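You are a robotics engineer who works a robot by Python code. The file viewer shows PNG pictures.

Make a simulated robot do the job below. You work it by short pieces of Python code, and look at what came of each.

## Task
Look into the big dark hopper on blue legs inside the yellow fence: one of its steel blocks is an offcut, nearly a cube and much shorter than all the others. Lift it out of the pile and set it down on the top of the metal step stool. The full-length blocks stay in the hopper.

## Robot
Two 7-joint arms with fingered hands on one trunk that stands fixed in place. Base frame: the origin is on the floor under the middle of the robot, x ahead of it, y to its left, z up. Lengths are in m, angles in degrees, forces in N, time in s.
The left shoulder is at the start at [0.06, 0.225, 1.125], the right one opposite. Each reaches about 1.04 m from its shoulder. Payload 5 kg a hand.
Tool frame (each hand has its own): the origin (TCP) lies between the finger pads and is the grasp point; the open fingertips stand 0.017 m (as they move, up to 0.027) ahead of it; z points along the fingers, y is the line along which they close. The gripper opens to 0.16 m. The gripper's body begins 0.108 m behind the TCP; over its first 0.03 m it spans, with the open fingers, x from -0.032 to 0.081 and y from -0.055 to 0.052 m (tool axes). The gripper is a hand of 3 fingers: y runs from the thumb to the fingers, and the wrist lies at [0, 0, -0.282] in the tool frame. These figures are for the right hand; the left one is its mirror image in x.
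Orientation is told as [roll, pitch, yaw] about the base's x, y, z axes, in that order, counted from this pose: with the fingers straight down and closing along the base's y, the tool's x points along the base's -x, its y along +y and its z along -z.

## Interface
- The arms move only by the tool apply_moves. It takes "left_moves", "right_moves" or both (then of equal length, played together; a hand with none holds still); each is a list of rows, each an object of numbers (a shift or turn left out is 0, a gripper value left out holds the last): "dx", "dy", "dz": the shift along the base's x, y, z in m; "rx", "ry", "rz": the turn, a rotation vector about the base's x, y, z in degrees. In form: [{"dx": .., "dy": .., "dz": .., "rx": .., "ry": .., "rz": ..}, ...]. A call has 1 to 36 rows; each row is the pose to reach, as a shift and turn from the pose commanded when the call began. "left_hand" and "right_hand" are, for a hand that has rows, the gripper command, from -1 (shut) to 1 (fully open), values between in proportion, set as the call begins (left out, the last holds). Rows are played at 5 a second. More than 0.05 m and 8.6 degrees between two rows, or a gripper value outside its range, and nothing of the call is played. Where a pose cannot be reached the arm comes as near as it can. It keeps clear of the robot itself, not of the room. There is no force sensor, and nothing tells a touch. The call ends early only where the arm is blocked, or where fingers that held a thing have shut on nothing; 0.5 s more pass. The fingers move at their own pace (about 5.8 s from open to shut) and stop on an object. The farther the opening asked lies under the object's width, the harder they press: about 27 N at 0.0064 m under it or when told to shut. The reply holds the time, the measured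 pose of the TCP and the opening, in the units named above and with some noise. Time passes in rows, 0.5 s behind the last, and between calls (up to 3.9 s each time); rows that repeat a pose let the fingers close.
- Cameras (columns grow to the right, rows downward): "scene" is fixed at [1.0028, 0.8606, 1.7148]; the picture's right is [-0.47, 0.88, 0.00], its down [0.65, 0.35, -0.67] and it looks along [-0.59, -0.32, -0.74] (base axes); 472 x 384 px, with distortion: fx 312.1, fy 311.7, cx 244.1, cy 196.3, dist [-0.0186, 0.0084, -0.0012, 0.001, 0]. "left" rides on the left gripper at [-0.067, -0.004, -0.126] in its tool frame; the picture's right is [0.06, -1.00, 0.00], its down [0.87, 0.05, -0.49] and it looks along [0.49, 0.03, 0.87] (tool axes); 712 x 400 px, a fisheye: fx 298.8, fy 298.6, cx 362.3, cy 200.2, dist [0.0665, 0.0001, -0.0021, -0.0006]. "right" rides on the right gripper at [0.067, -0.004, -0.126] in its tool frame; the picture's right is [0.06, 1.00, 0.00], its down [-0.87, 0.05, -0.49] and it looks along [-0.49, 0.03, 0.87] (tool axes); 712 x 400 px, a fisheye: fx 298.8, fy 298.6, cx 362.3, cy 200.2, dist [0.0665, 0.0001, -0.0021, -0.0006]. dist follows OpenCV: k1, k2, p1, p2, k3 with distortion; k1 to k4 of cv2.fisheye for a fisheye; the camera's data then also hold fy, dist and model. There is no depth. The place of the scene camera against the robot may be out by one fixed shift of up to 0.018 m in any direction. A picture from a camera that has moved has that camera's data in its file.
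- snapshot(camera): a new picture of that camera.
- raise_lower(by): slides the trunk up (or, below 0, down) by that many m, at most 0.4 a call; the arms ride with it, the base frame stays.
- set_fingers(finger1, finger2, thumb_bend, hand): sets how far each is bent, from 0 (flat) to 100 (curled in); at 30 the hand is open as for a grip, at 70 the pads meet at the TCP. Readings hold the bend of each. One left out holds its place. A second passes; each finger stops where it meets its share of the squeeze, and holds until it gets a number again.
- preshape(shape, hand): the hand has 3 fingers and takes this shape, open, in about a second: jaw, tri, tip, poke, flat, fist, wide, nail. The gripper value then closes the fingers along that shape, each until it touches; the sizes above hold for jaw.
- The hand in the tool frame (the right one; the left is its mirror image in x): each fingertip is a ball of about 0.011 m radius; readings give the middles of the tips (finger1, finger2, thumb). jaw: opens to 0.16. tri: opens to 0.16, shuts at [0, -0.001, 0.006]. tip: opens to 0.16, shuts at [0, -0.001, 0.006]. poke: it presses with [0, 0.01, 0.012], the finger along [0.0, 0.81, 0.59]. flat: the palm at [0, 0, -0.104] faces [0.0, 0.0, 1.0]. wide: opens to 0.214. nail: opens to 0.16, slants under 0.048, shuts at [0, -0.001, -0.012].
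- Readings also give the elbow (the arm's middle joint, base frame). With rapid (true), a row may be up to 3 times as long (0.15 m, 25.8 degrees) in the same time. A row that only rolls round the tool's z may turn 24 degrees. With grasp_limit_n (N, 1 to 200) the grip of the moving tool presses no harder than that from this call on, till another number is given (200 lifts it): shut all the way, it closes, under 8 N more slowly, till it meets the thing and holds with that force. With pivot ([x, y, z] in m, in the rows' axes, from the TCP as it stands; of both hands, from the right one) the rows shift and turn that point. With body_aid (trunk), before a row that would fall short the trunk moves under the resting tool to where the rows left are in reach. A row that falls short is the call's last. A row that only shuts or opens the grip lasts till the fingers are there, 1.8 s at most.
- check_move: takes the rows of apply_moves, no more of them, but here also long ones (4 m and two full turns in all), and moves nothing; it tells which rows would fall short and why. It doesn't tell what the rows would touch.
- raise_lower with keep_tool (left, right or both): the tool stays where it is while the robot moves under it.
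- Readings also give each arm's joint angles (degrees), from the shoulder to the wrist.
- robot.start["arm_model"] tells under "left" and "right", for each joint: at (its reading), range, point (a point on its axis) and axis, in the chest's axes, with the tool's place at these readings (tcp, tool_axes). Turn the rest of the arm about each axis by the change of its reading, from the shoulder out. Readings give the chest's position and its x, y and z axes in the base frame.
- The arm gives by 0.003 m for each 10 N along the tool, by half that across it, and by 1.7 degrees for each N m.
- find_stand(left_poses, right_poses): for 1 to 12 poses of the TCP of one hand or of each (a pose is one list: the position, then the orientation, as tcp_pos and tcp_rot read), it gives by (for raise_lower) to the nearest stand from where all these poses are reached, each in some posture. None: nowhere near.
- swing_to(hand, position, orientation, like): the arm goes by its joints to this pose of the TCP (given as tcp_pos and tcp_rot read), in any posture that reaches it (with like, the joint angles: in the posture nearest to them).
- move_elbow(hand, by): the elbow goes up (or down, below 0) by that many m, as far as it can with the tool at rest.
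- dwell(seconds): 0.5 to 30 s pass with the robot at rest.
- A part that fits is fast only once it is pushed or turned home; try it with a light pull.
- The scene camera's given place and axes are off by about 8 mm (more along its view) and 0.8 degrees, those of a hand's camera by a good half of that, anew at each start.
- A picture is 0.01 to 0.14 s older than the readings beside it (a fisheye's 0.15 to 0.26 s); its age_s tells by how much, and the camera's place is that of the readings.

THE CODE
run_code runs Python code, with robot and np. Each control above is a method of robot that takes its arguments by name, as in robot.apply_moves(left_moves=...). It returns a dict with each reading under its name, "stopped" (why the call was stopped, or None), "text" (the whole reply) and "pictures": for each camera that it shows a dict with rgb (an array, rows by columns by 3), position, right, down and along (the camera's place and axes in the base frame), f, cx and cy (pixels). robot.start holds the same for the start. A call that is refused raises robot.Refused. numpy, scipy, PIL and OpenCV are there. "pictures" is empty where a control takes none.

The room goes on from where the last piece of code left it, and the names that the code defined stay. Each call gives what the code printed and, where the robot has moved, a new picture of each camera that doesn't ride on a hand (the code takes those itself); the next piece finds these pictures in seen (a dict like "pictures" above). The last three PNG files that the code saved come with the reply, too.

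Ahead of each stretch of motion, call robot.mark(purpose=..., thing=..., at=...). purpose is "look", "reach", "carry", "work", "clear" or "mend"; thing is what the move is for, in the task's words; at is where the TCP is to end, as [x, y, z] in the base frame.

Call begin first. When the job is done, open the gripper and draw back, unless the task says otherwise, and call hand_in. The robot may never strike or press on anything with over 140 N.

Request:
begin()

```text
The code runs in /workdir/runs/start0.
time_s: 0.0
left_tcp_pos: [0.0696, 0.6859, 1.3361]
left_tcp_rot: [0.0, 0.0, 0.1]
left_width: 0.16
left_shape: jaw
left_bend: [30.0, 30.0, 30.0]
left_fingertips: [[-0.0149, 0.0915, 0.0063], [0.0147, 0.0906, 0.0059], [0.0, -0.0919, 0.0047]]
left_joint angles: [77.4, -8.2, -7.9, 66.8, -47.5, 126.5, -41.2]
left_elbow: [0.0501, 0.3459, 1.5075]
right_tcp_pos: [0.3624, 0.0609, 1.2943]
right_tcp_rot: [0.1, 0.1, 0.0]
right_width: 0.1599
right_shape: jaw
right_bend: [30.0, 30.0, 30.0]
right_fingertips: [[0.0147, 0.0896, 0.0069], [-0.0151, 0.0895, 0.0073], [0.0007, -0.0921, 0.0047]]
right_joint angles: [-44.8, 19.3, 12.9, 84.2, -53.0, 115.4, -69.4]
right_elbow: [0.1756, -0.2332, 1.514]
trunk travel left (down, up): [-0.513, 0.077]
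chest position: [-0.0, 0.0004, 1.1238]
chest axes: [[1.0, 0.0004, 0.0], [-0.0004, 1.0, -0.0001], [0.0, 0.0001, 1.0]]
at 0 s; pictures: scene
```

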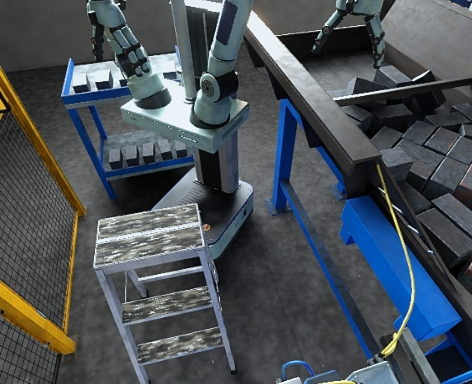

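```python
from PIL import Image
import cv2
print(robot.start.keys())
print(robot.start['text'])
print(robot.start['arm_model'])
P={}
for c in ['scene','left','right']:
    r=robot.snapshot(camera=c)
    p=r['pictures'][c]
    P[c]=p
    print(c,{k:v for k,v in p.items() if k!='rgb'})
    im=Image.fromarray(p['rgb'])
    s=3 if c=='scene' else 2
    im.resize((im.width*s,im.height*s),Image.BICUBIC).save(f'{c}0.png')
```

```text
dict_keys(['stopped', 'text', 'time_s', 'left_tcp_pos', 'left_tcp_rot', 'left_width', 'left_shape', 'left_bend', 'left_fingertips', 'left_joint angles', 'left_elbow', 'right_tcp_pos', 'right_tcp_rot', 'right_width', 'right_shape', 'right_bend', 'right_fingertips', 'right_joint angles', 'right_elbow', 'trunk travel left (down, up)', 'chest position', 'chest axes', 'pictures', 'arm_model'])
time_s: 0.0
left_tcp_pos: [0.0696, 0.6859, 1.3361]
left_tcp_rot: [0.0, 0.0, 0.1]
left_width: 0.16
left_shape: jaw
left_bend: [30.0, 30.0, 30.0]
left_fingertips: [[-0.0149, 0.0915, 0.0063], [0.0147, 0.0906, 0.0059], [0.0, -0.0919, 0.0047]]
left_joint angles: [77.4, -8.2, -7.9, 66.8, -47.5, 126.5, -41.2]
left_elbow: [0.0501, 0.3459, 1.5075]
right_tcp_pos: [0.3624, 0.0609, 1.2943]
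right_tcp_rot: [0.1, 0.1, 0.0]
right_width: 0.1599
right_shape: jaw
right_bend: [30.0, 30.0, 30.0]
right_fingertips: [[0.0147, 0.0896, 0.0069], [-0.0151, 0.0895, 0.0073], [0.0007, -0.0921, 0.0047]]
right_joint angles: [-44.8, 19.3, 12.9, 84.2, -53.0, 115.4, -69.4]
right_elbow: [0.1756, -0.2332, 1.514]
trunk travel left (down, up): [-0.513, 0.077]
chest position: [-0.0, 0.0004, 1.1238]
chest axes: [[1.0, 0.0004, 0.0], [-0.0004, 1.0, -0.0001], [0.0, 0.0001, 1.0]]
{'left': {'at': [77.42, -8.19, -7.93, 66.81, -47.49, 126.47, -41.24], 'range': [[-129.0, 129.0], [-84.0, 118.0], [-147.0, 147.0], [2.0, 147.0], [-164.0, 164.0], [-164.0, 164.0], [-172.0, 172.0]], 'point': [[0.06, 0.1661, -0.1603], [0.06, 0.2247, 0.0001], [0.0562, 0.2498, 0.1179], [0.0506, 0.3464, 0.3847], [0.0551, 0.4496, 0.445], [0.0696, 0.6848, 0.492], [0.0696, 0.6848, 0.422]], 'axis': [[0.0, 0.3428, 0.9394], [-0.976, 0.2045, -0.0746], [0.031, -0.2087, -0.9775], [-0.9964, 0.0706, -0.0467], [-0.0602, -0.9788, -0.1957], [-0.6512, -0.5709, 0.5], [-0.0001, -0.0002, 1.0]], 'slides': [False, False, False, False, False, False, False], 'tcp': [0.0696, 0.6849, 0.2103], 'tool_axes': [[-1.0, 0.0, -0.0001], [0.0, 1.0, 0.0002], [0.0001, 0.0002, -1.0]]}, 'right': {'at': [-44.85, 19.31, 12.86, 84.16, -53.05, 115.36, -69.43], 'range': [[-129.0, 129.0], [-84.0, 118.0], [-147.0, 147.0], [2.0, 147.0], [-164.0, 164.0], [-164.0, 164.0], [-172.0, 172.0]], 'point': [[0.06, -0.1664, -0.1604], [0.06, -0.225, 0.0], [0.0882, -0.2376, 0.1165], [0.1734, -0.2333, 0.3872], [0.2389, -0.1443, 0.4329], [0.3631, 0.0607, 0.4503], [0.363, 0.0609, 0.3803]], 'axis': [[0.0, 0.343, -0.9393], [-0.7053, 0.6659, 0.2432], [0.2344, -0.1047, 0.9665], [-0.8365, 0.4849, 0.2554], [0.5166, 0.8532, 0.0724], [-0.3035, 0.8123, -0.498], [-0.0011, 0.0023, -1.0]], 'slides':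 [False, False, False, False, False, False, False], 'tcp': [0.3628, 0.0613, 0.1686], 'tool_axes': [[-1.0, 0.0016, 0.0011], [0.0016, 1.0, 0.0022], [-0.0011, 0.0023, -1.0]]}}
scene {'position': array([1.0028, 0.8606, 1.7148]), 'right': array([-0.4748,  0.8801,  0.    ]), 'down': array([ 0.6505,  0.351 , -0.6735]), 'along': array([-0.5927, -0.3198, -0.7392]), 'f': 312.1, 'cx': 244.1, 'cy': 196.3, 'fy': 311.7, 'dist': array([-0.0186,  0.0084, -0.0012,  0.001 ,  0.    ]), 'model': 'radial', 'age_s': 0.119}
left {'position': array([0.1372, 0.6803, 1.4615]), 'right': array([-0.0627, -0.9981, -0.001 ]), 'down': array([-0.8689,  0.054 ,  0.4921]), 'along': array([-0.4911,  0.0317, -0.8706]), 'f': 298.8, 'cx': 362.3, 'cy': 200.2, 'fy': 298.6, 'dist': array([ 0.0665,  0.0001, -0.0021, -0.0006]), 'model': 'fisheye', 'age_s': 0.235}
right {'position': array([0.2964, 0.0579, 1.4196]), 'right': array([-0.0617,  0.9981,  0.0013]), 'down': array([0.87  , 0.0531, 0.4902]), 'along': array([ 0.4892,  0.0313, -0.8716]), 'f': 298.8, 'cx': 362.3, 'cy': 200.2, 'fy': 298.6, 'dist': array([ 0.0665,  0.0001, -0.0021, -0.0006]), 'model': 'fisheye', 'age_s': 0.204}
at 0 s; pictures: scene0.png, left0.png, right0.png
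```

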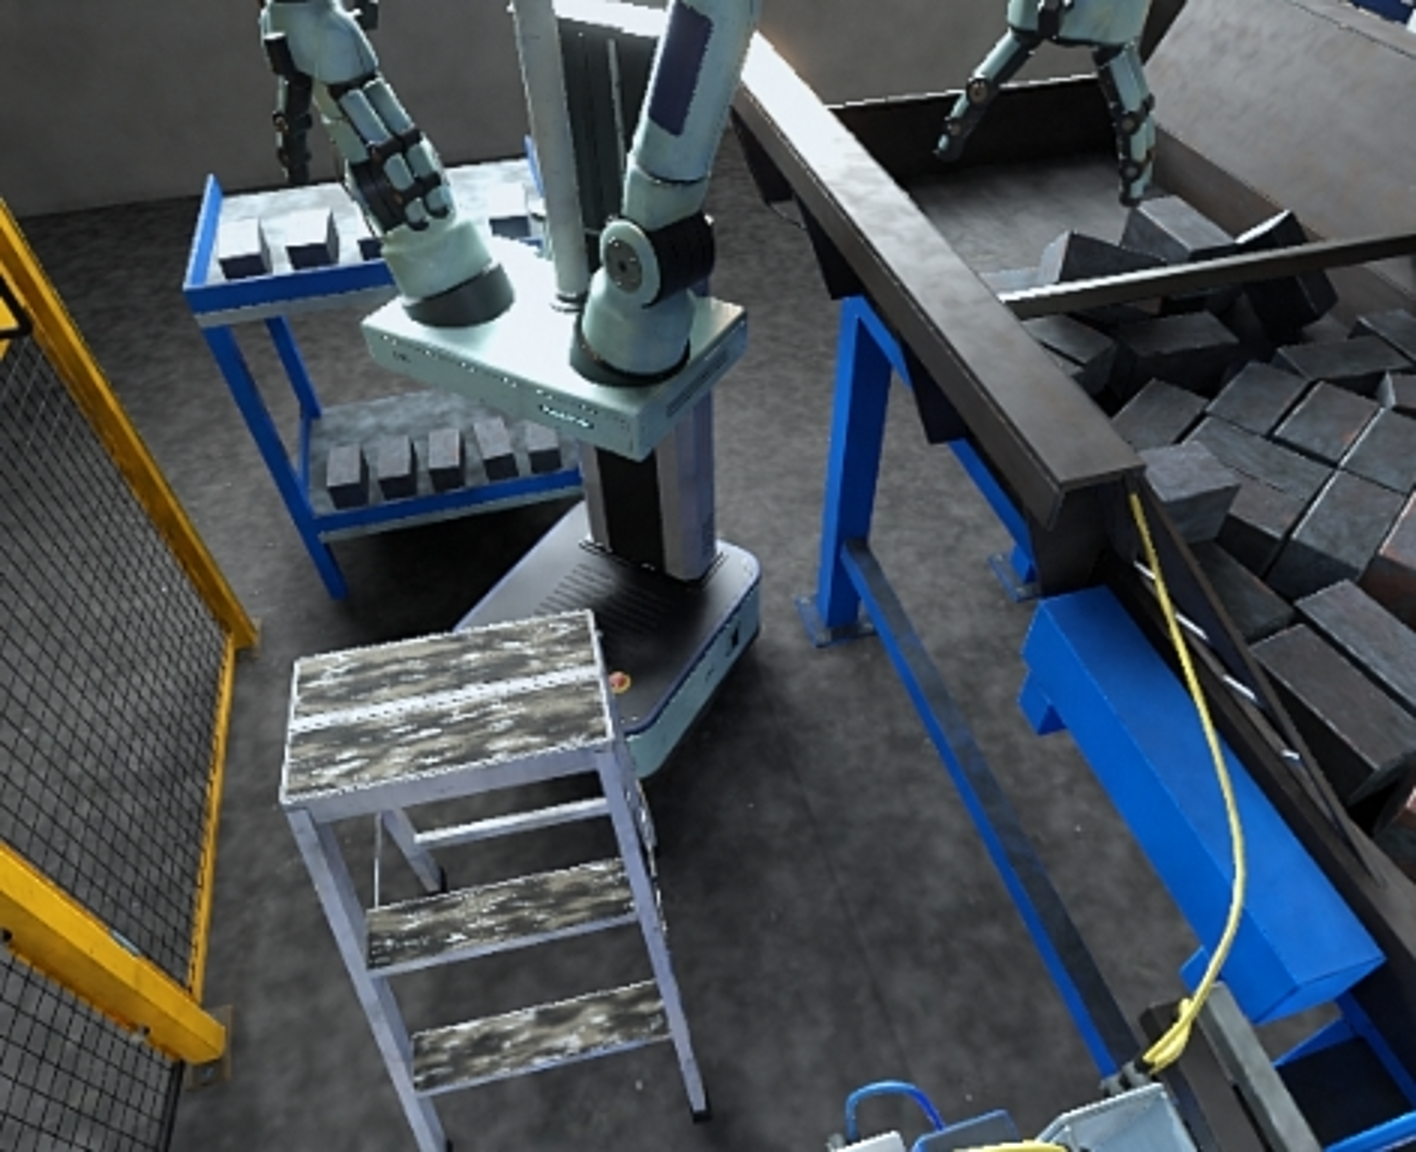

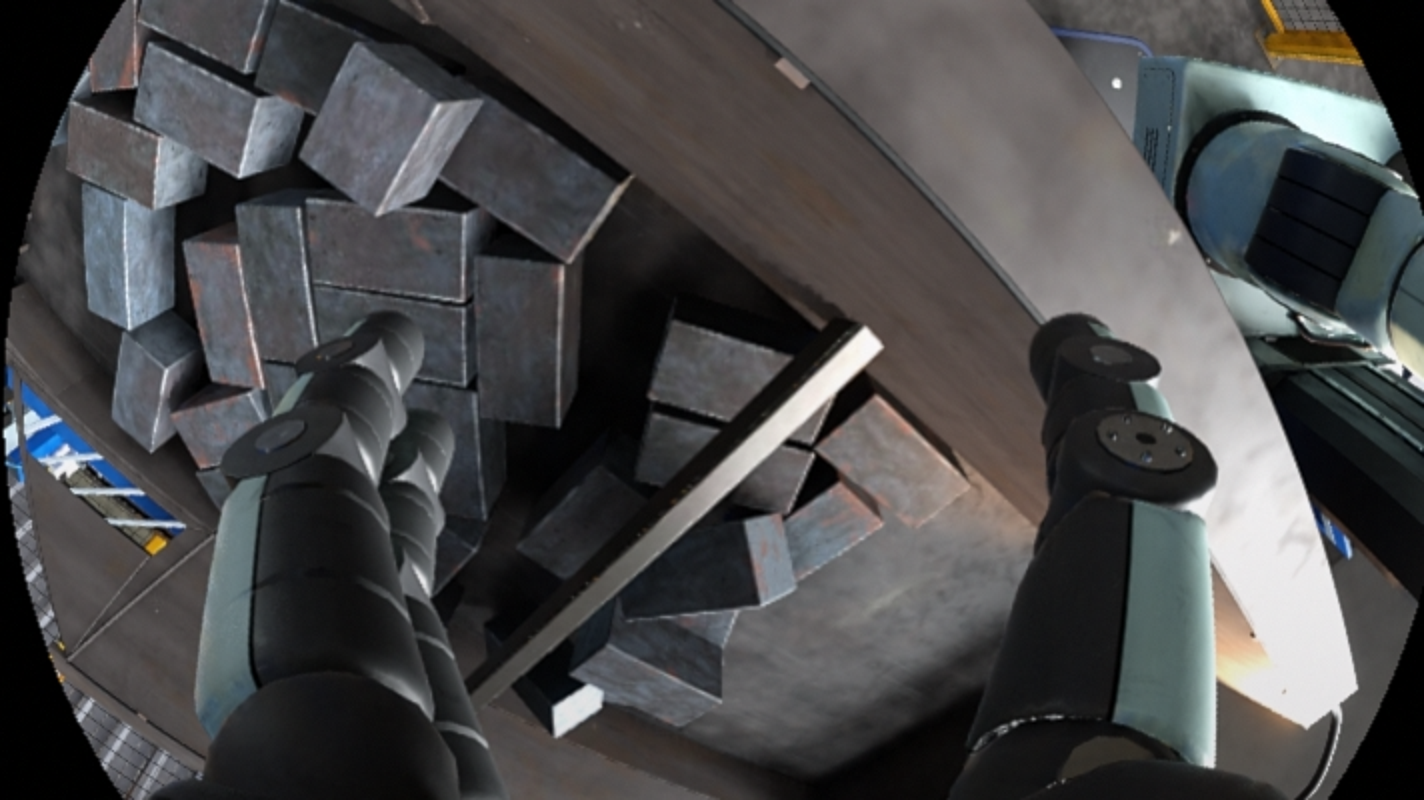

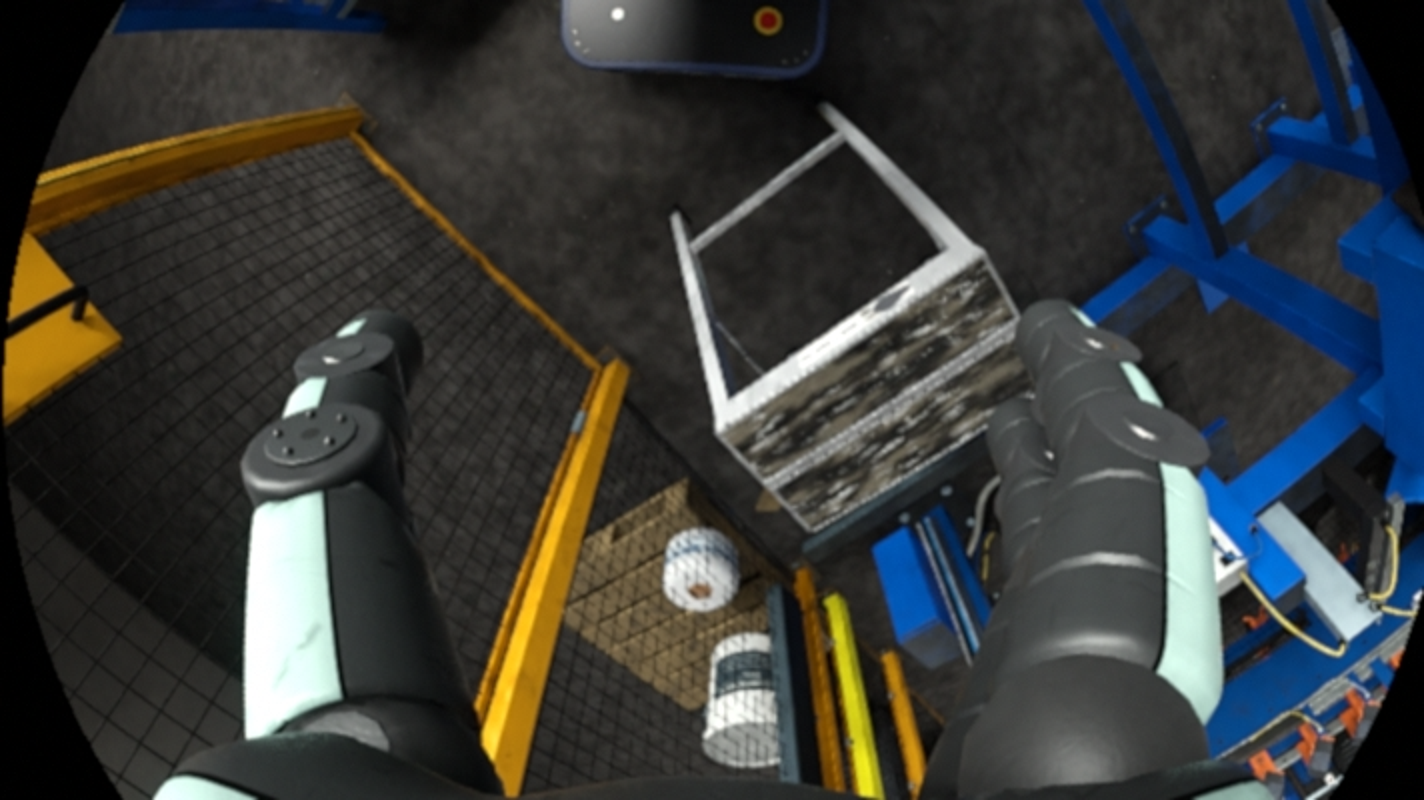

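```python
def ray(p,uv):
    uv=np.array(uv,float).reshape(-1,1,2)
    K=np.array([[p['f'],0,p['cx']],[0,p.get('fy',p['f']),p['cy']],[0,0,1]])
    if p['model']=='fisheye':
        n=cv2.fisheye.undistortPoints(uv,K,np.array(p['dist'],float).reshape(4,1)).reshape(-1,2)
    else:
        n=cv2.undistortPoints(uv,K,np.array(p['dist'],float)).reshape(-1,2)
    d=n[:,:1]*p['right']+n[:,1:]*p['down']+p['along']
    d/=np.linalg.norm(d,axis=1,keepdims=True)
    return d if len(d)>1 else d[0]
def proj(p,X):
    X=np.array(X,float).reshape(-1,3)-p['position']
    c=np.stack([X@p['right'],X@p['down'],X@p['along']],1)
    K=np.array([[p['f'],0,p['cx']],[0,p.get('fy',p['f']),p['cy']],[0,0,1]])
    if p['model']=='fisheye':
        r=np.hypot(c[:,0],c[:,1]);th=np.arctan2(r,c[:,2]);k=p['dist']
        td=th*(1+k[0]*th**2+k[1]*th**4+k[2]*th**6+k[3]*th**8)
        s=td/np.maximum(r,1e-9)
        return np.stack([K[0,0]*c[:,0]*s+K[0,2],K[1,1]*c[:,1]*s+K[1,2]],1)
    return cv2.projectPoints(c,np.zeros(3),np.zeros(3),K,np.array(p['dist'],float))[0].reshape(-1,2)
def tri(obs):
    A=np.zeros((3,3));b=np.zeros(3)
    for p,uv in obs:
        d=ray(p,uv);M=np.eye(3)-np.outer(d,d);A+=M;b+=M@p['position']
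    X=np.linalg.solve(A,b)
    return X,[np.round(proj(p,X)[0]-uv,1) for p,uv in obs]
def onz(p,uv,z):
    d=ray(p,uv);return p['position']+d*(z-p['position'][2])/d[2]
from PIL import ImageDraw
def crop(p,box,s,name,gamma=1.0,pts=None,lines=None,grid=10):
    rgb=p['rgb'] if isinstance(p,dict) else p
    a=(255*(np.clip(rgb,0,255)/255.)**gamma).astype(np.uint8)
    x0,y0,x1,y1=box
    im=Image.fromarray(a).crop(box).resize(((x1-x0)*s,(y1-y0)*s),Image.BICUBIC)
    d=ImageDraw.Draw(im)
    T=lambda u,v:((u-x0+.5)*s,(v-y0+.5)*s)
    if grid:
        for x in range((x0//grid+1)*grid,x1,grid):
            X=T(x,0)[0];d.line([(X,0),(X,8)],fill='yellow');d.text((X+2,8),str(x),fill='yellow')
        for y in range((y0//grid+1)*grid,y1,grid):
            Y=T(0,y)[1];d.line([(0,Y),(8,Y)],fill='yellow');d.text((10,Y-5),str(y),fill='yellow')
    if pts is not None:
        for i,(u,v) in enumerate(pts):
            X,Y=T(u,v);d.ellipse([X-3,Y-3,X+3,Y+3],outline='red');d.text((X+4,Y),str(i),fill='red')
    if lines is not None:
        for l in lines:
            d.line([T(u,v) for u,v in l],fill='lime')
    im.save(name)
def avg(c,n=6):
    ps=[robot.snapshot(camera=c)['pictures'][c] for i in range(n)]
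    p=dict(ps[0]);p['rgb']=np.mean([q['rgb'] for q in ps],0)
    for k in ['position','right','down','along']: p[k]=np.mean([q[k] for q in ps],0)
    return p
S0=avg('scene');L0=avg('left');R0=avg('right')
crop(S0,(350,110,450,210),10,'a.png',0.7)
crop(L0,(120,0,330,150),6,'b.png',0.7)
crop(L0,(0,0,520,400),3,'c.png',0.6,grid=20)
print(robot.snapshot(camera='left')['text'])
```

```text
taken
at 0 s; pictures: a.png, b.png, c.png
```

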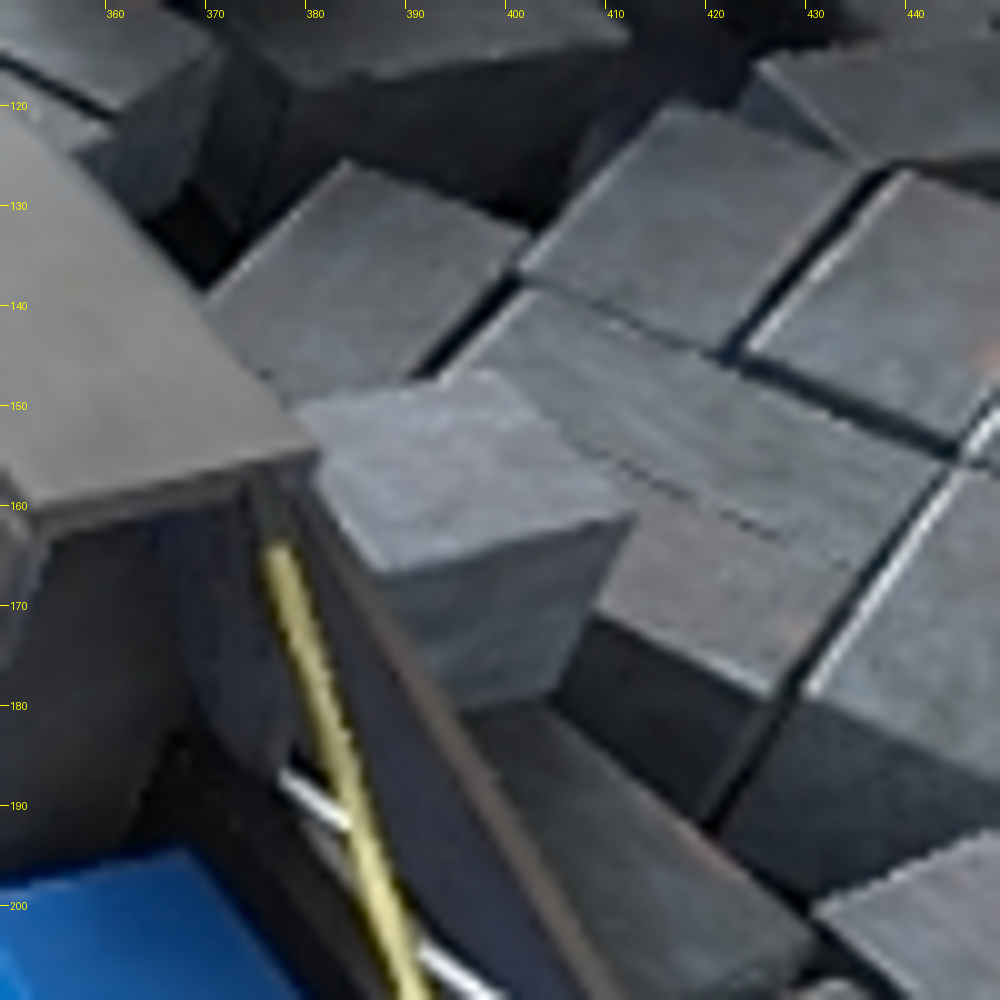

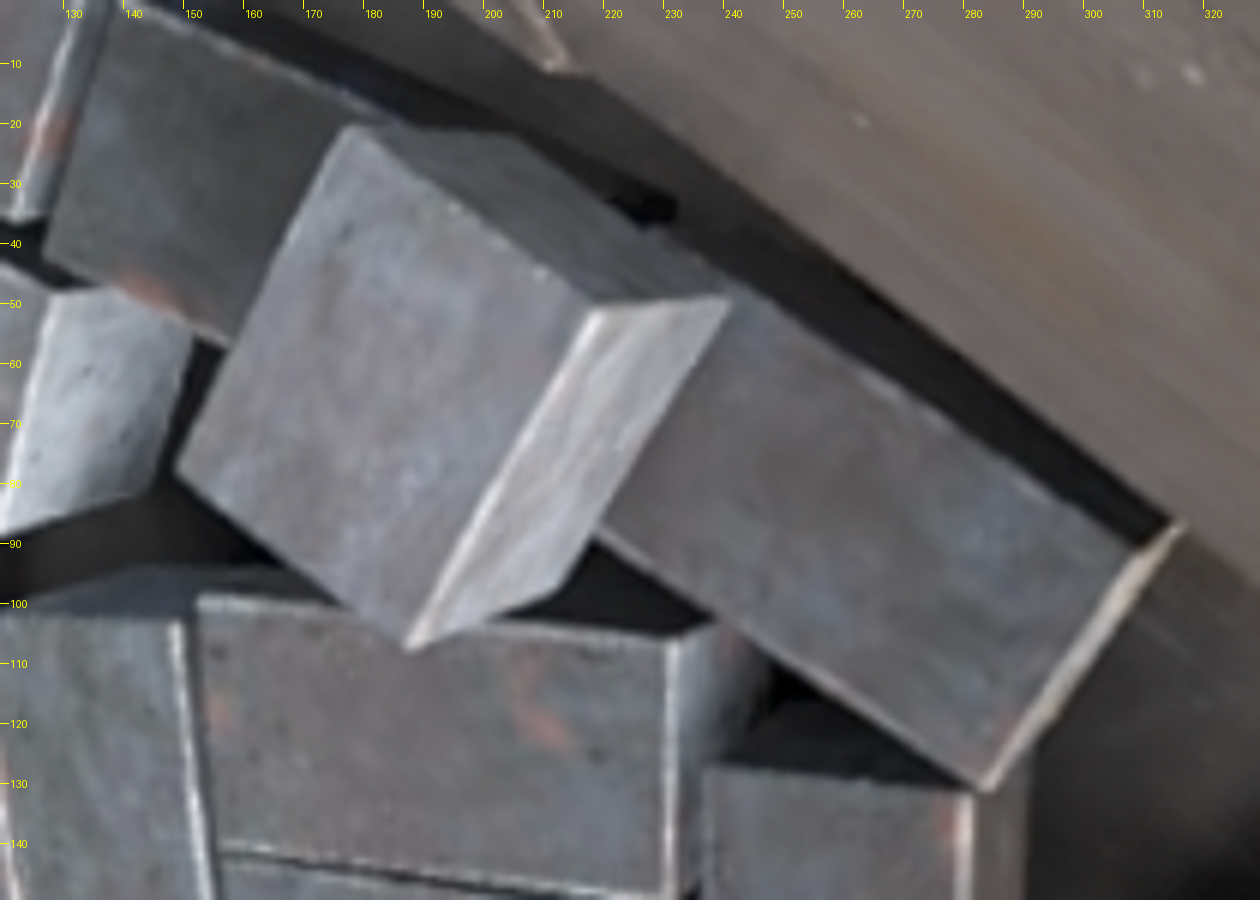

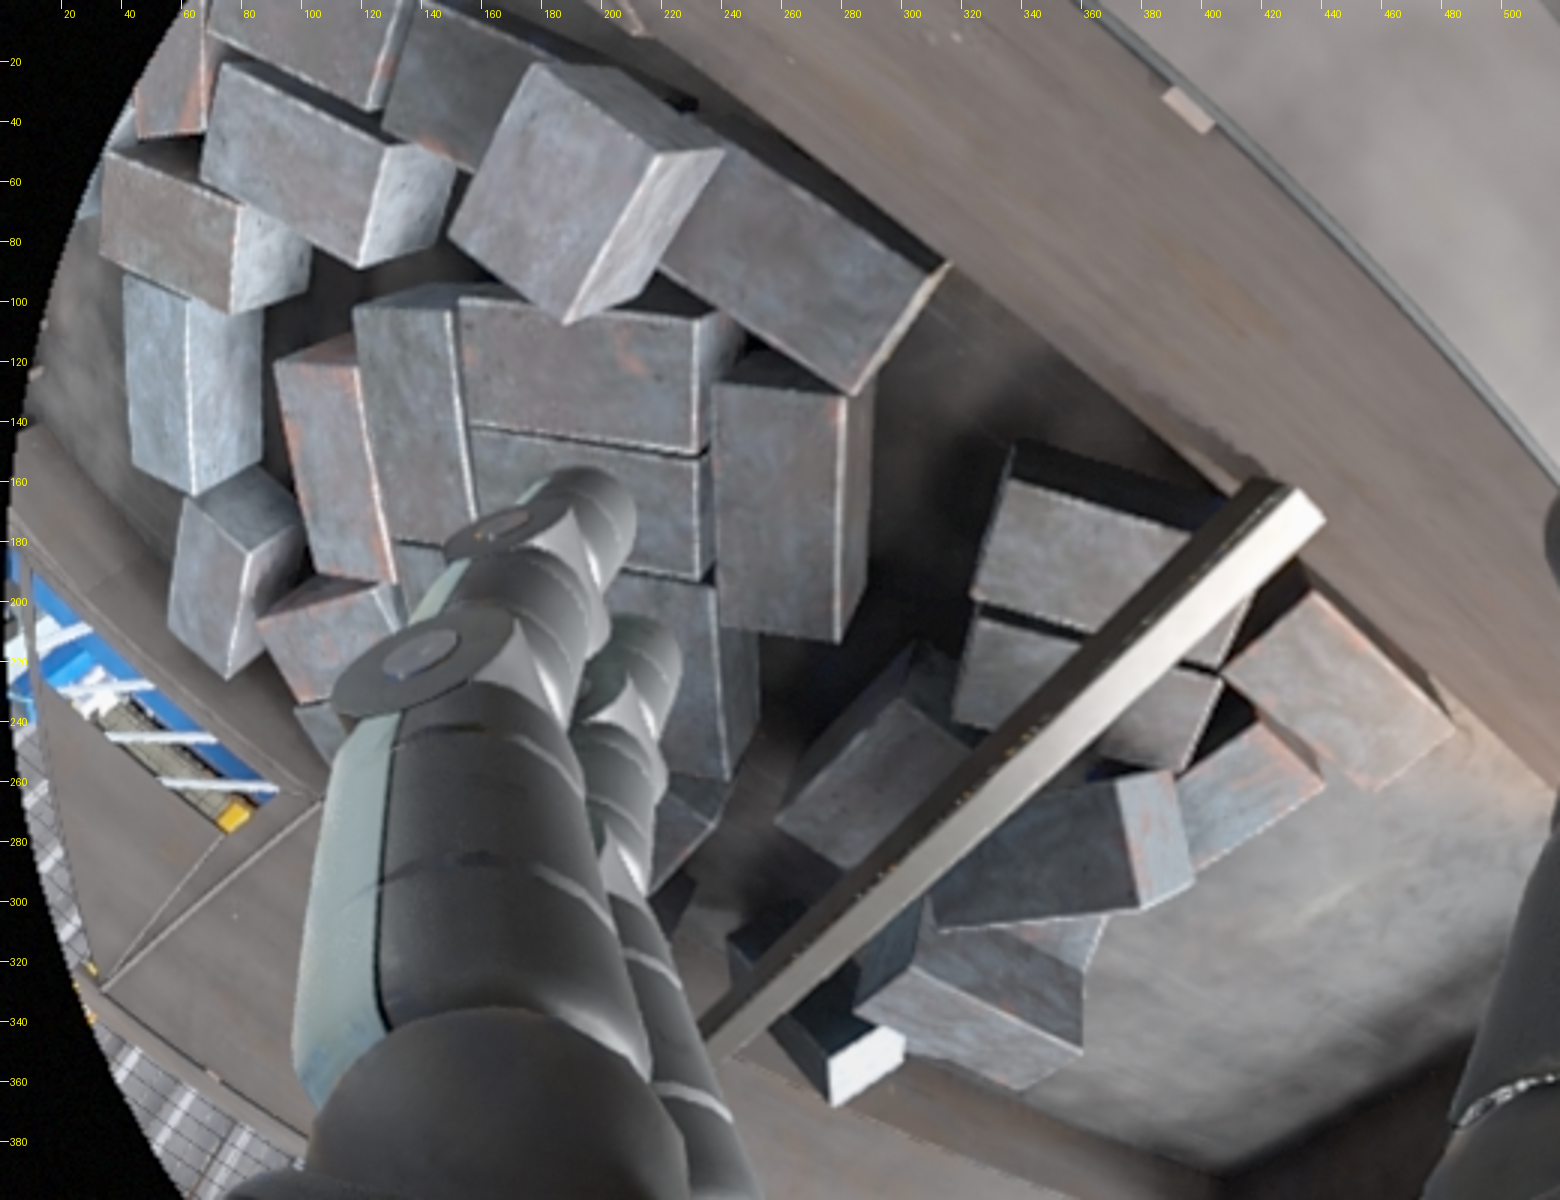

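```python
np.set_printoptions(precision=4,suppress=True)
prs=[((388.5,166.5),(177.5,20.5)),((378,150),(218.5,51.5)),((398.5,146.3),(188,107.5)),((412.8,161),(148.5,77.5))]
C=[]
for s,l in prs:
    X,e=tri([(S0,s),(L0,l)]);C.append(X);print(X,e)
C=np.array(C)
print([np.linalg.norm(C[i]-C[(i+1)%4]) for i in range(4)])
crop(S0,(80,190,230,290),8,'a.png',0.8)
crop(R0,(340,100,540,280),6,'b.png',0.8)
crop(S0,(230,0,472,300),5,'c.png',0.6,grid=20)
```

```text
[0.2003 0.9091 1.0945] [array([-0.7,  0.2]), array([-1.4,  0.8])]
[0.1484 0.861  1.0996] [array([-2.3,  0.5]), array([-4.8,  2.4])]
[0.0861 0.919  1.0936] [array([-0.4,  0.2]), array([-0.7,  0.5])]
[0.1381 0.9705 1.0941] [array([-0.1,  0.1]), array([-0.2,  0.1])]
[np.float64(0.07100991504760121), np.float64(0.08532740002030334), np.float64(0.07318122738530311), np.float64(0.08736617585101152)]
at 0 s; pictures: a.png, b.png, c.png
```

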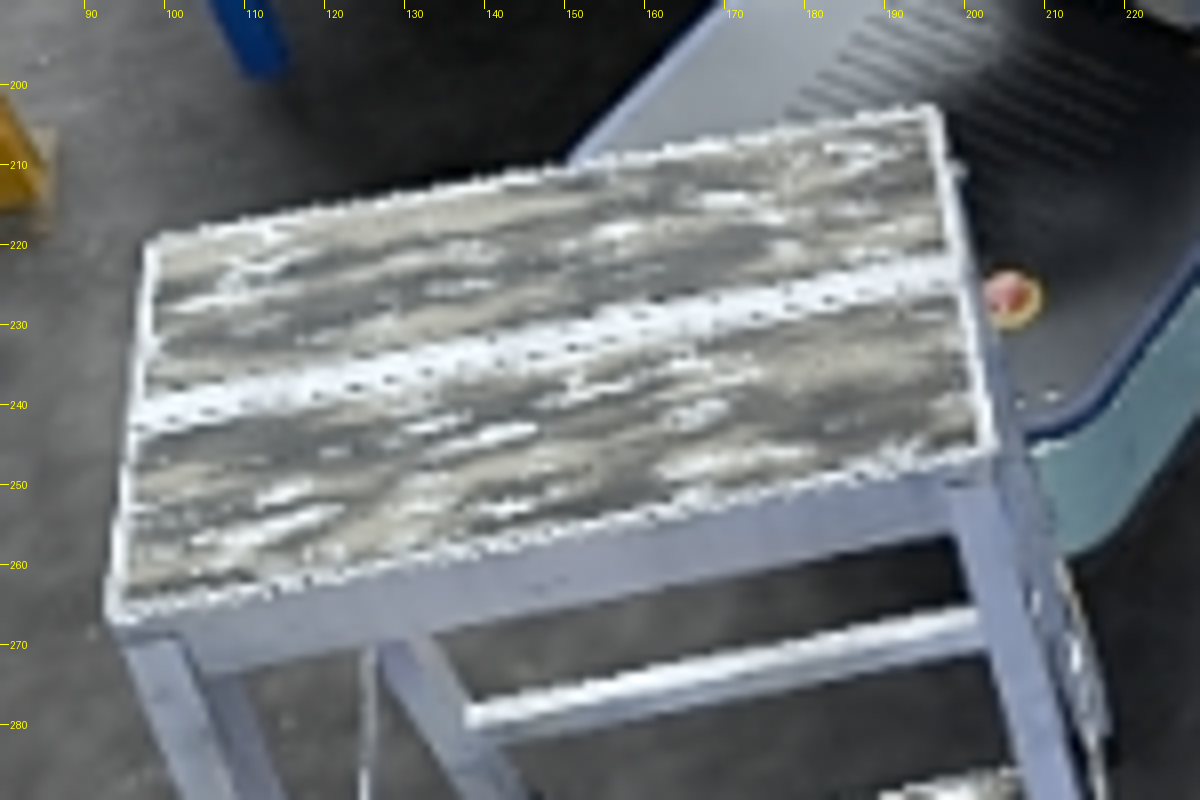

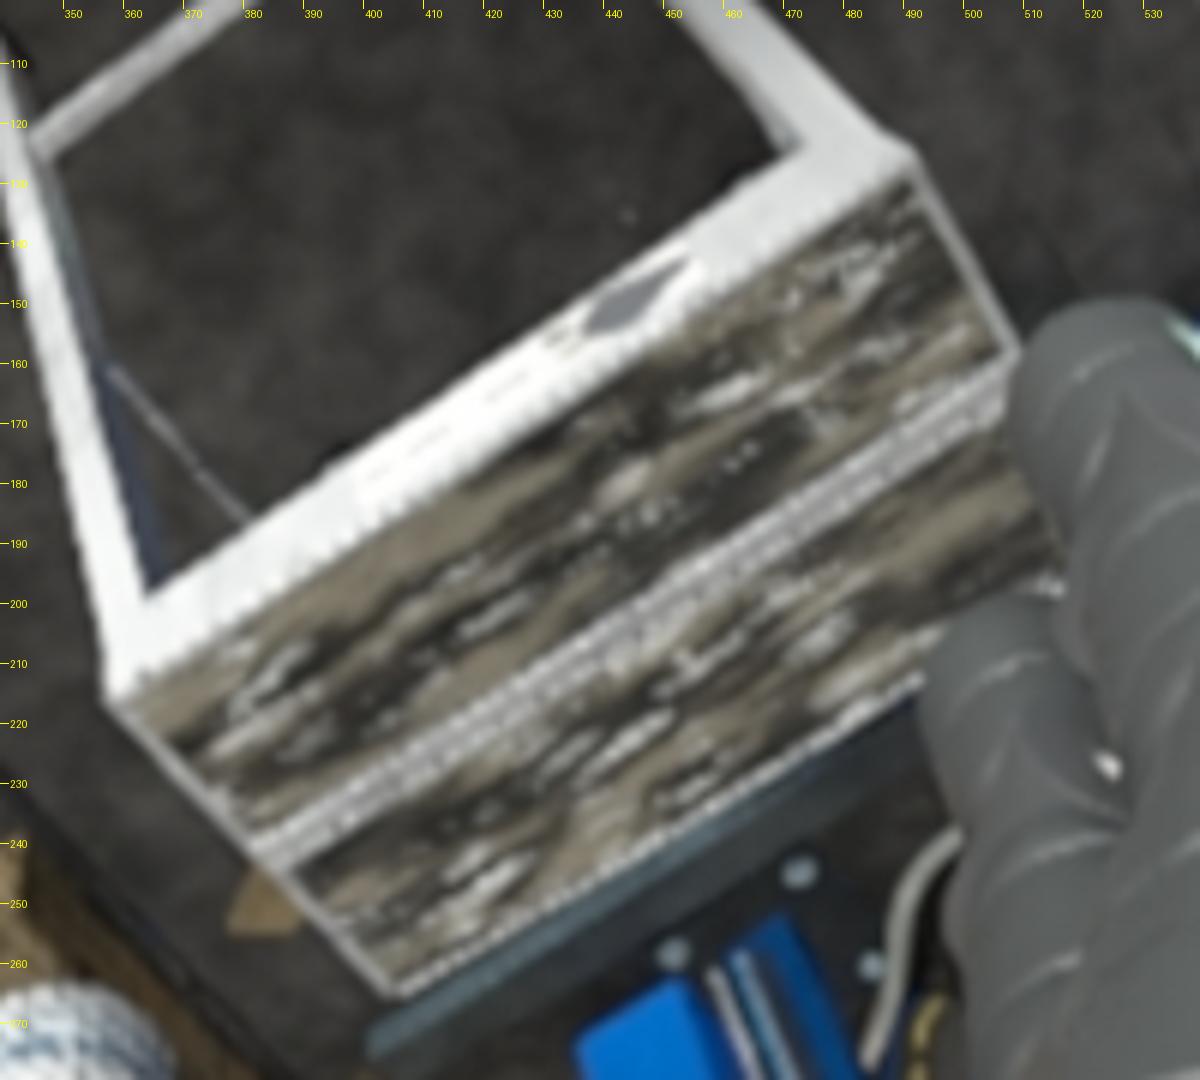

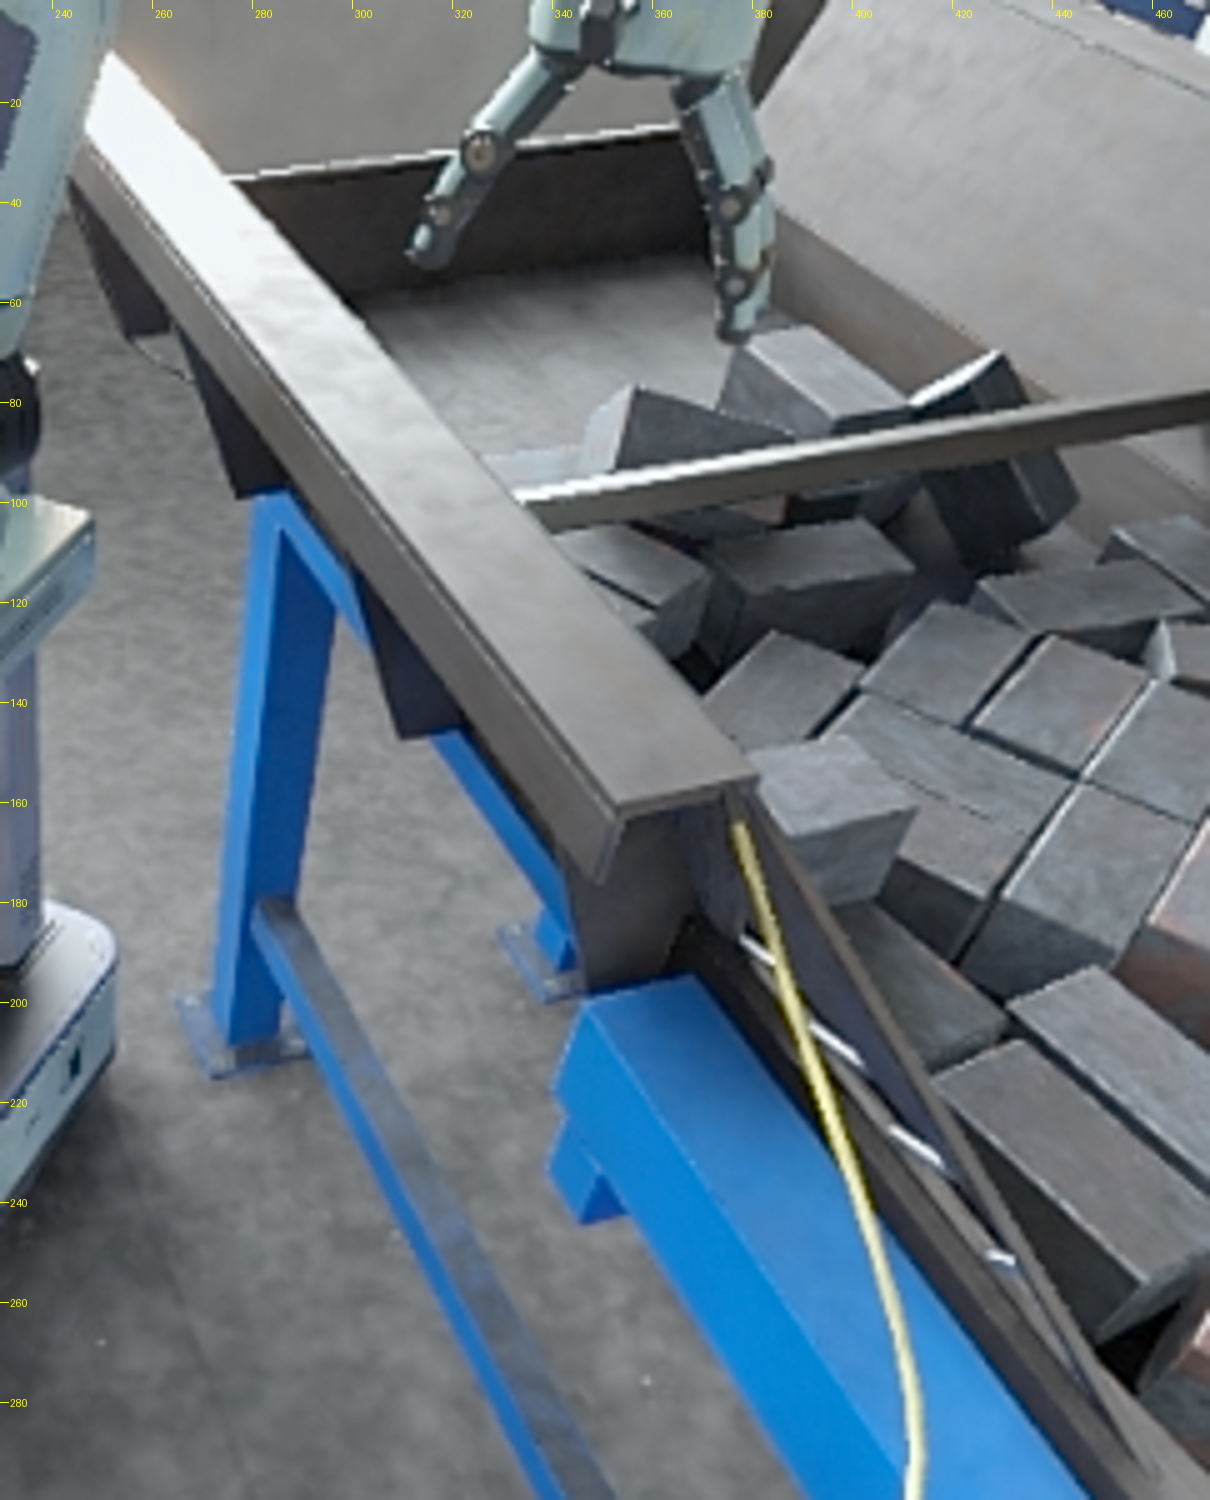

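```python
prs=[((97.5,219.5),(357,216.5)),((196.5,202.3),(491.5,125.5)),((93,267.3),(404.5,266)),((95.2,242),(382.5,242.5)),((199.8,223),(510,161))]
ST=[]
for s,l in prs:
    X,e=tri([(S0,s),(R0,l)]);ST.append(X);print(X,e)
ST=np.array(ST)
print('centre',(ST[1]+ST[2])/2,(ST[3]+ST[4])/2)
# fingertips for checking calibration
def Rtool(rot):
    from scipy.spatial.transform import Rotation as Ro
    return Ro.from_euler('xyz',rot,degrees=True).as_matrix()@np.diag([-1,1,-1.])
from scipy.spatial.transform import Rotation as Ro
st=robot.start
pts=[]
for h in ['left','right']:
    tp=np.array(st[h+'_tcp_pos'])+np.array(st[h+'_fingertips'])@Rtool(st[h+'_tcp_rot']).T
    print(h,tp,proj(S0,tp));pts+=list(proj(S0,tp))
    print(proj(L0 if h=='left' else R0,tp))
crop(S0,(70,0,400,100),4,'a.png',0.7,pts=pts,grid=20)
# line intersection: rim inner edge
def plane(p,uv1,uv2):
    n=np.cross(ray(p,uv1),ray(p,uv2));n/=np.linalg.norm(n);return n,n@p['position']
def onplane(p,uv,pl):
    d=ray(p,uv);return p['position']+d*(pl[1]-pl[0]@p['position'])/(pl[0]@d)
pl=plane(L0,(364,0),(519,159))
for uv in [(381,154.5),(333,97),(276,35),(252,10)]: print('rim inner',onplane(S0,uv,pl))
pl=plane(L0,(513,0),(678,343))
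for uv in [(353,160),(247,26)]: print('rim outer',onplane(S0,uv,pl))
pl=plane(L0,(432,162),(237,345))
for uv in [(335,100),(470,78.5)]: print('bar',onplane(S0,uv,pl))
crop(L0,(330,0,712,400),3,'b.png',0.7,grid=20)
```

```text
[0.6549 0.074  0.8469] [array([-2.2, -0.1]), array([ 2.3, -2.2])]
[0.4215 0.3385 0.8441] [array([-1.9,  0.7]), array([ 2.8, -2.2])]
[0.8001 0.2032 0.8445] [array([-2.4, -0. ]), array([ 1.9, -1.9])]
[0.7273 0.1385 0.8451] [array([-2.1, -0.1]), array([ 1.9, -1.8])]
[0.4956 0.4029 0.8435] [array([-2. ,  0.7]), array([ 2.6, -2. ])]
centre [0.6108 0.2709 0.8443] [0.6114 0.2707 0.8443]
left [[0.0843 0.7774 1.3298]
 [0.0547 0.7765 1.3302]
 [0.0698 0.594  1.3314]] [[376.089   62.8346]
 [378.1263  58.47  ]
 [314.5379  47.0587]]
[[186.4667 174.5744]
 [203.877  221.5473]
 [533.6191 181.1221]]
right [[ 0.3477  0.1505  1.2876]
 [ 0.3775  0.1504  1.2871]
 [ 0.3617 -0.0312  1.2894]] [[139.4339  66.9881]
 [132.6267  71.2325]
 [ 92.1605  55.9103]]
[[531.7702 171.3528]
 [515.3009 218.6571]
 [185.8558 177.9863]]
rim inner [0.362  0.8749 1.2469]
rim inner [0.1908 0.7037 1.2596]
rim inner [-0.1241  0.3863  1.2659]
rim inner [-0.3273  0.181   1.2665]
rim outer [0.4114 0.8228 1.2464]
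rim outer [-0.1585  0.2465  1.2639]
bar [-0.0802  0.6611  1.0981]
bar [-0.5425  1.1051  1.0842]
at 0 s; pictures: a.png, b.png
```

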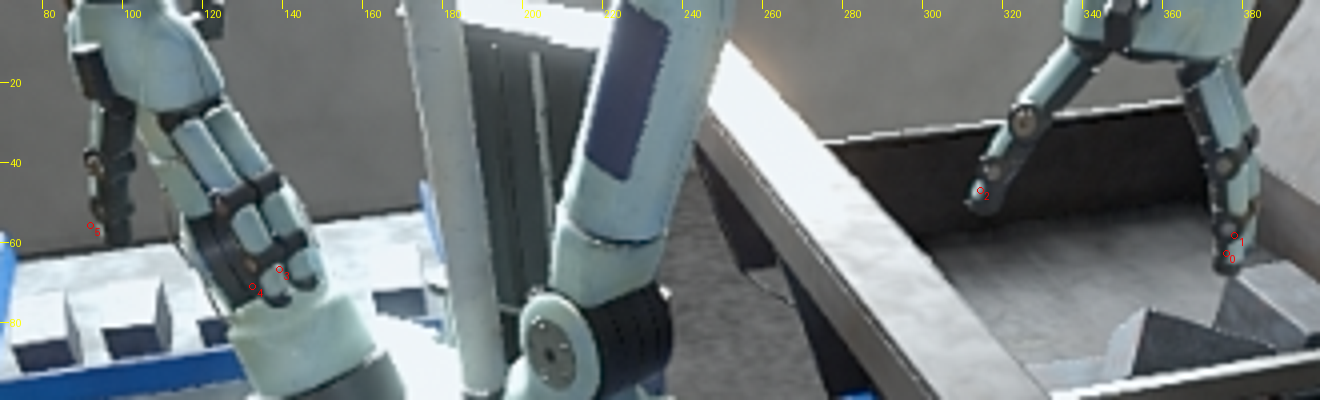

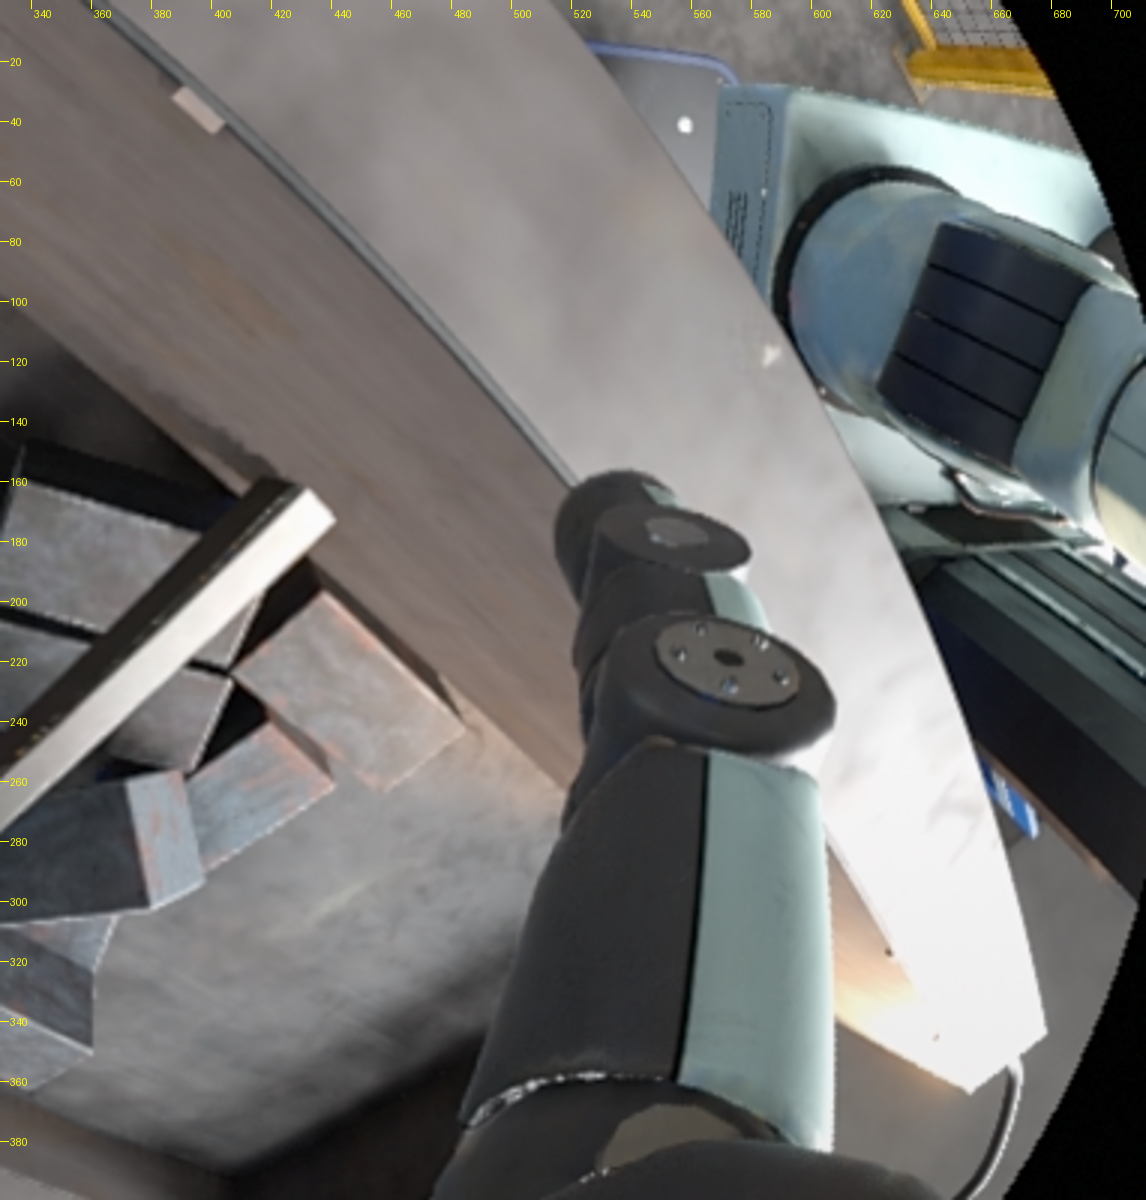

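```python
from scipy.optimize import least_squares
AM=robot.start['arm_model']
def fk(h,q,chest):
    m=AM[h];pts=np.array(m['point'],float);ax=np.array(m['axis'],float);ax/=np.linalg.norm(ax,axis=1,keepdims=True)
    R=np.eye(3);t=np.zeros(3);out=[]
    for i in range(7):
        out.append(R@pts[i]+t)
        Ri=Ro.from_rotvec(ax[i]*np.radians(q[i]-m['at'][i])).as_matrix()
        t=R@(pts[i]-Ri@pts[i])+t;R=R@Ri
    tcp=R@np.array(m['tcp'])+t
    return np.array(out)+chest,tcp+chest,R@np.array(m['tool_axes']).T
def ik(h,q0,chest,pos,rot):
    Rt=Rtool(rot);rg=np.array(AM[h]['range'])
    def f(q):
        _,t,R=fk(h,q,chest)
        return np.r_[(t-pos)*1000,Ro.from_matrix(R@Rt.T).as_rotvec()*300,(q-q0)*0.02]
    s=least_squares(f,q0,bounds=(rg[:,0],rg[:,1]));return s.x,np.linalg.norm(s.fun[:3])
U=np.array([1,1,0])/2**.5;N=np.array([-1,1,0])/2**.5
def rimclear(J):
    pts=np.concatenate([np.linspace(J[i],J[i+1],30) for i in range(1,6)])
    n=pts@N;u=pts@U
    dn=np.maximum(0,np.maximum(0.41/2**.5-n,n-0.513/2**.5));du=np.maximum(0,u-0.875);dz=np.maximum(0,np.maximum(pts[:,2]-1.265,1.2-pts[:,2]))
    return np.sqrt(dn**2+du**2+dz**2).min()
q0=np.array(st['left_joint angles']);p0=np.array(st['left_tcp_pos'])
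for up in [0,0.07]:
    ch=np.array([0,0,1.1238+up]);q=q0.copy()
    way=[(p0+[0,0,up],0),(np.array([0.143,0.915,1.22]),-46),(np.array([0.143,0.915,1.06]),-46),(np.array([0.143,0.915,1.36]),-46),(np.array([0.45,0.6,1.36]),-46),(np.array([0.6,0.29,1.1]),-48),(np.array([0.6,0.29,0.88]),-48)]
    for (a,ya),(b,yb) in zip(way[:-1],way[1:]):
        for s in np.linspace(0,1,8)[1:]:
            q,e=ik('left',q,ch,a+(b-a)*s,[0,0,ya+(yb-ya)*s])
        J,_,_=fk('left',q,ch);print(up,b,np.round(q),round(e,2),J[3],round(rimclear(J),3))
d=np.array([0.143,0.915,1.22])-p0
r=robot.check_move(left_moves=[dict(dx=d[0],dy=d[1],dz=d[2]-0.07,rz=-46),dict(dx=d[0],dy=d[1],dz=d[2]-0.16-0.07,rz=-46),dict(dx=d[0],dy=d[1],dz=1.37-p0[2]-0.07,rz=-46),dict(dx=0.45-p0[0],dy=0.6-p0[1],dz=1.37-p0[2]-0.07,rz=-46),dict(dx=0.6-p0[0],dy=0.29-p0[1],dz=1.1-p0[2]-0.07,rz=-48),dict(dx=0.6-p0[0],dy=0.29-p0[1],dz=0.88-p0[2]-0.07,rz=-48)])
print(r['text'])
```

```text
0 [0.143 0.915 1.22 ] [ 79.  36. -12.  12. -48. 142. -95.] 18.91 [0.1021 0.575  1.3197] 0.015
0 [0.143 0.915 1.06 ] [ 77.  32. -11.  44. -27. 101. -72.] 0.0 [0.1085 0.5611 1.3413] 0.034
0 [0.143 0.915 1.36 ] [  71.   28.  -59.   12.  -18.  151. -107.] 65.16 [0.0977 0.5381 1.3752] 0.056
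0 [0.45 0.6  1.36] [ 10.  22. -35.  30. -75. 162. -71.] 0.01 [0.2346 0.3979 1.4438] 0.173
0 [0.6  0.29 1.1 ] [-14.  24. -16.  87. -38.  83.  23.] 0.0 [0.2553 0.3091 1.4668] 0.182
0 [0.6  0.29 0.88] [ -6.  39. -15. 100. -29.  48.  36.] 0.0 [0.3395 0.3077 1.403 ] 0.189
0.07 [0.143 0.915 1.22 ] [ 80.  40.  -9.  12. -47. 137. -91.] 0.75 [0.1041 0.5902 1.3591] 0.05
0.07 [0.143 0.915 1.06 ] [ 81.  33.  -2.  53. -27.  88. -64.] 0.0 [0.0978 0.5677 1.403 ] 0.075
0.07 [0.143 0.915 1.36 ] [  75.   31.  -32.   12.  -35.  146. -100.] 40.53 [0.0999 0.5572 1.419 ] 0.087
0.07 [0.45 0.6  1.36] [ 22.  12.  -7.  56. -61. 126. -34.] 0.0 [0.1722 0.4041 1.5375] 0.159
0.07 [0.6  0.29 1.1 ] [  3.  27.   5.  93. -46.  74.  35.] 0.0 [0.2746 0.3504 1.5117] 0.174
0.07 [0.6  0.29 0.88] [  8.  45.   1. 100. -46.  44.  51.] 0.0 [0.3665 0.3549 1.4218] 0.174
left hand would fall short: row 3, 4 (row 3: the arm is stretched; short by 0.145 m and 0.0 degrees; another posture of the arm reaches the last pose; with body_aid the robot looks for a place from which the rows are in reach)
left fingertips at the last pose, as now bent (base frame): [[0.678, 0.339, 0.803], [0.658, 0.361, 0.803], [0.532, 0.228, 0.804]]
at 0 s; pictures: scene
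```

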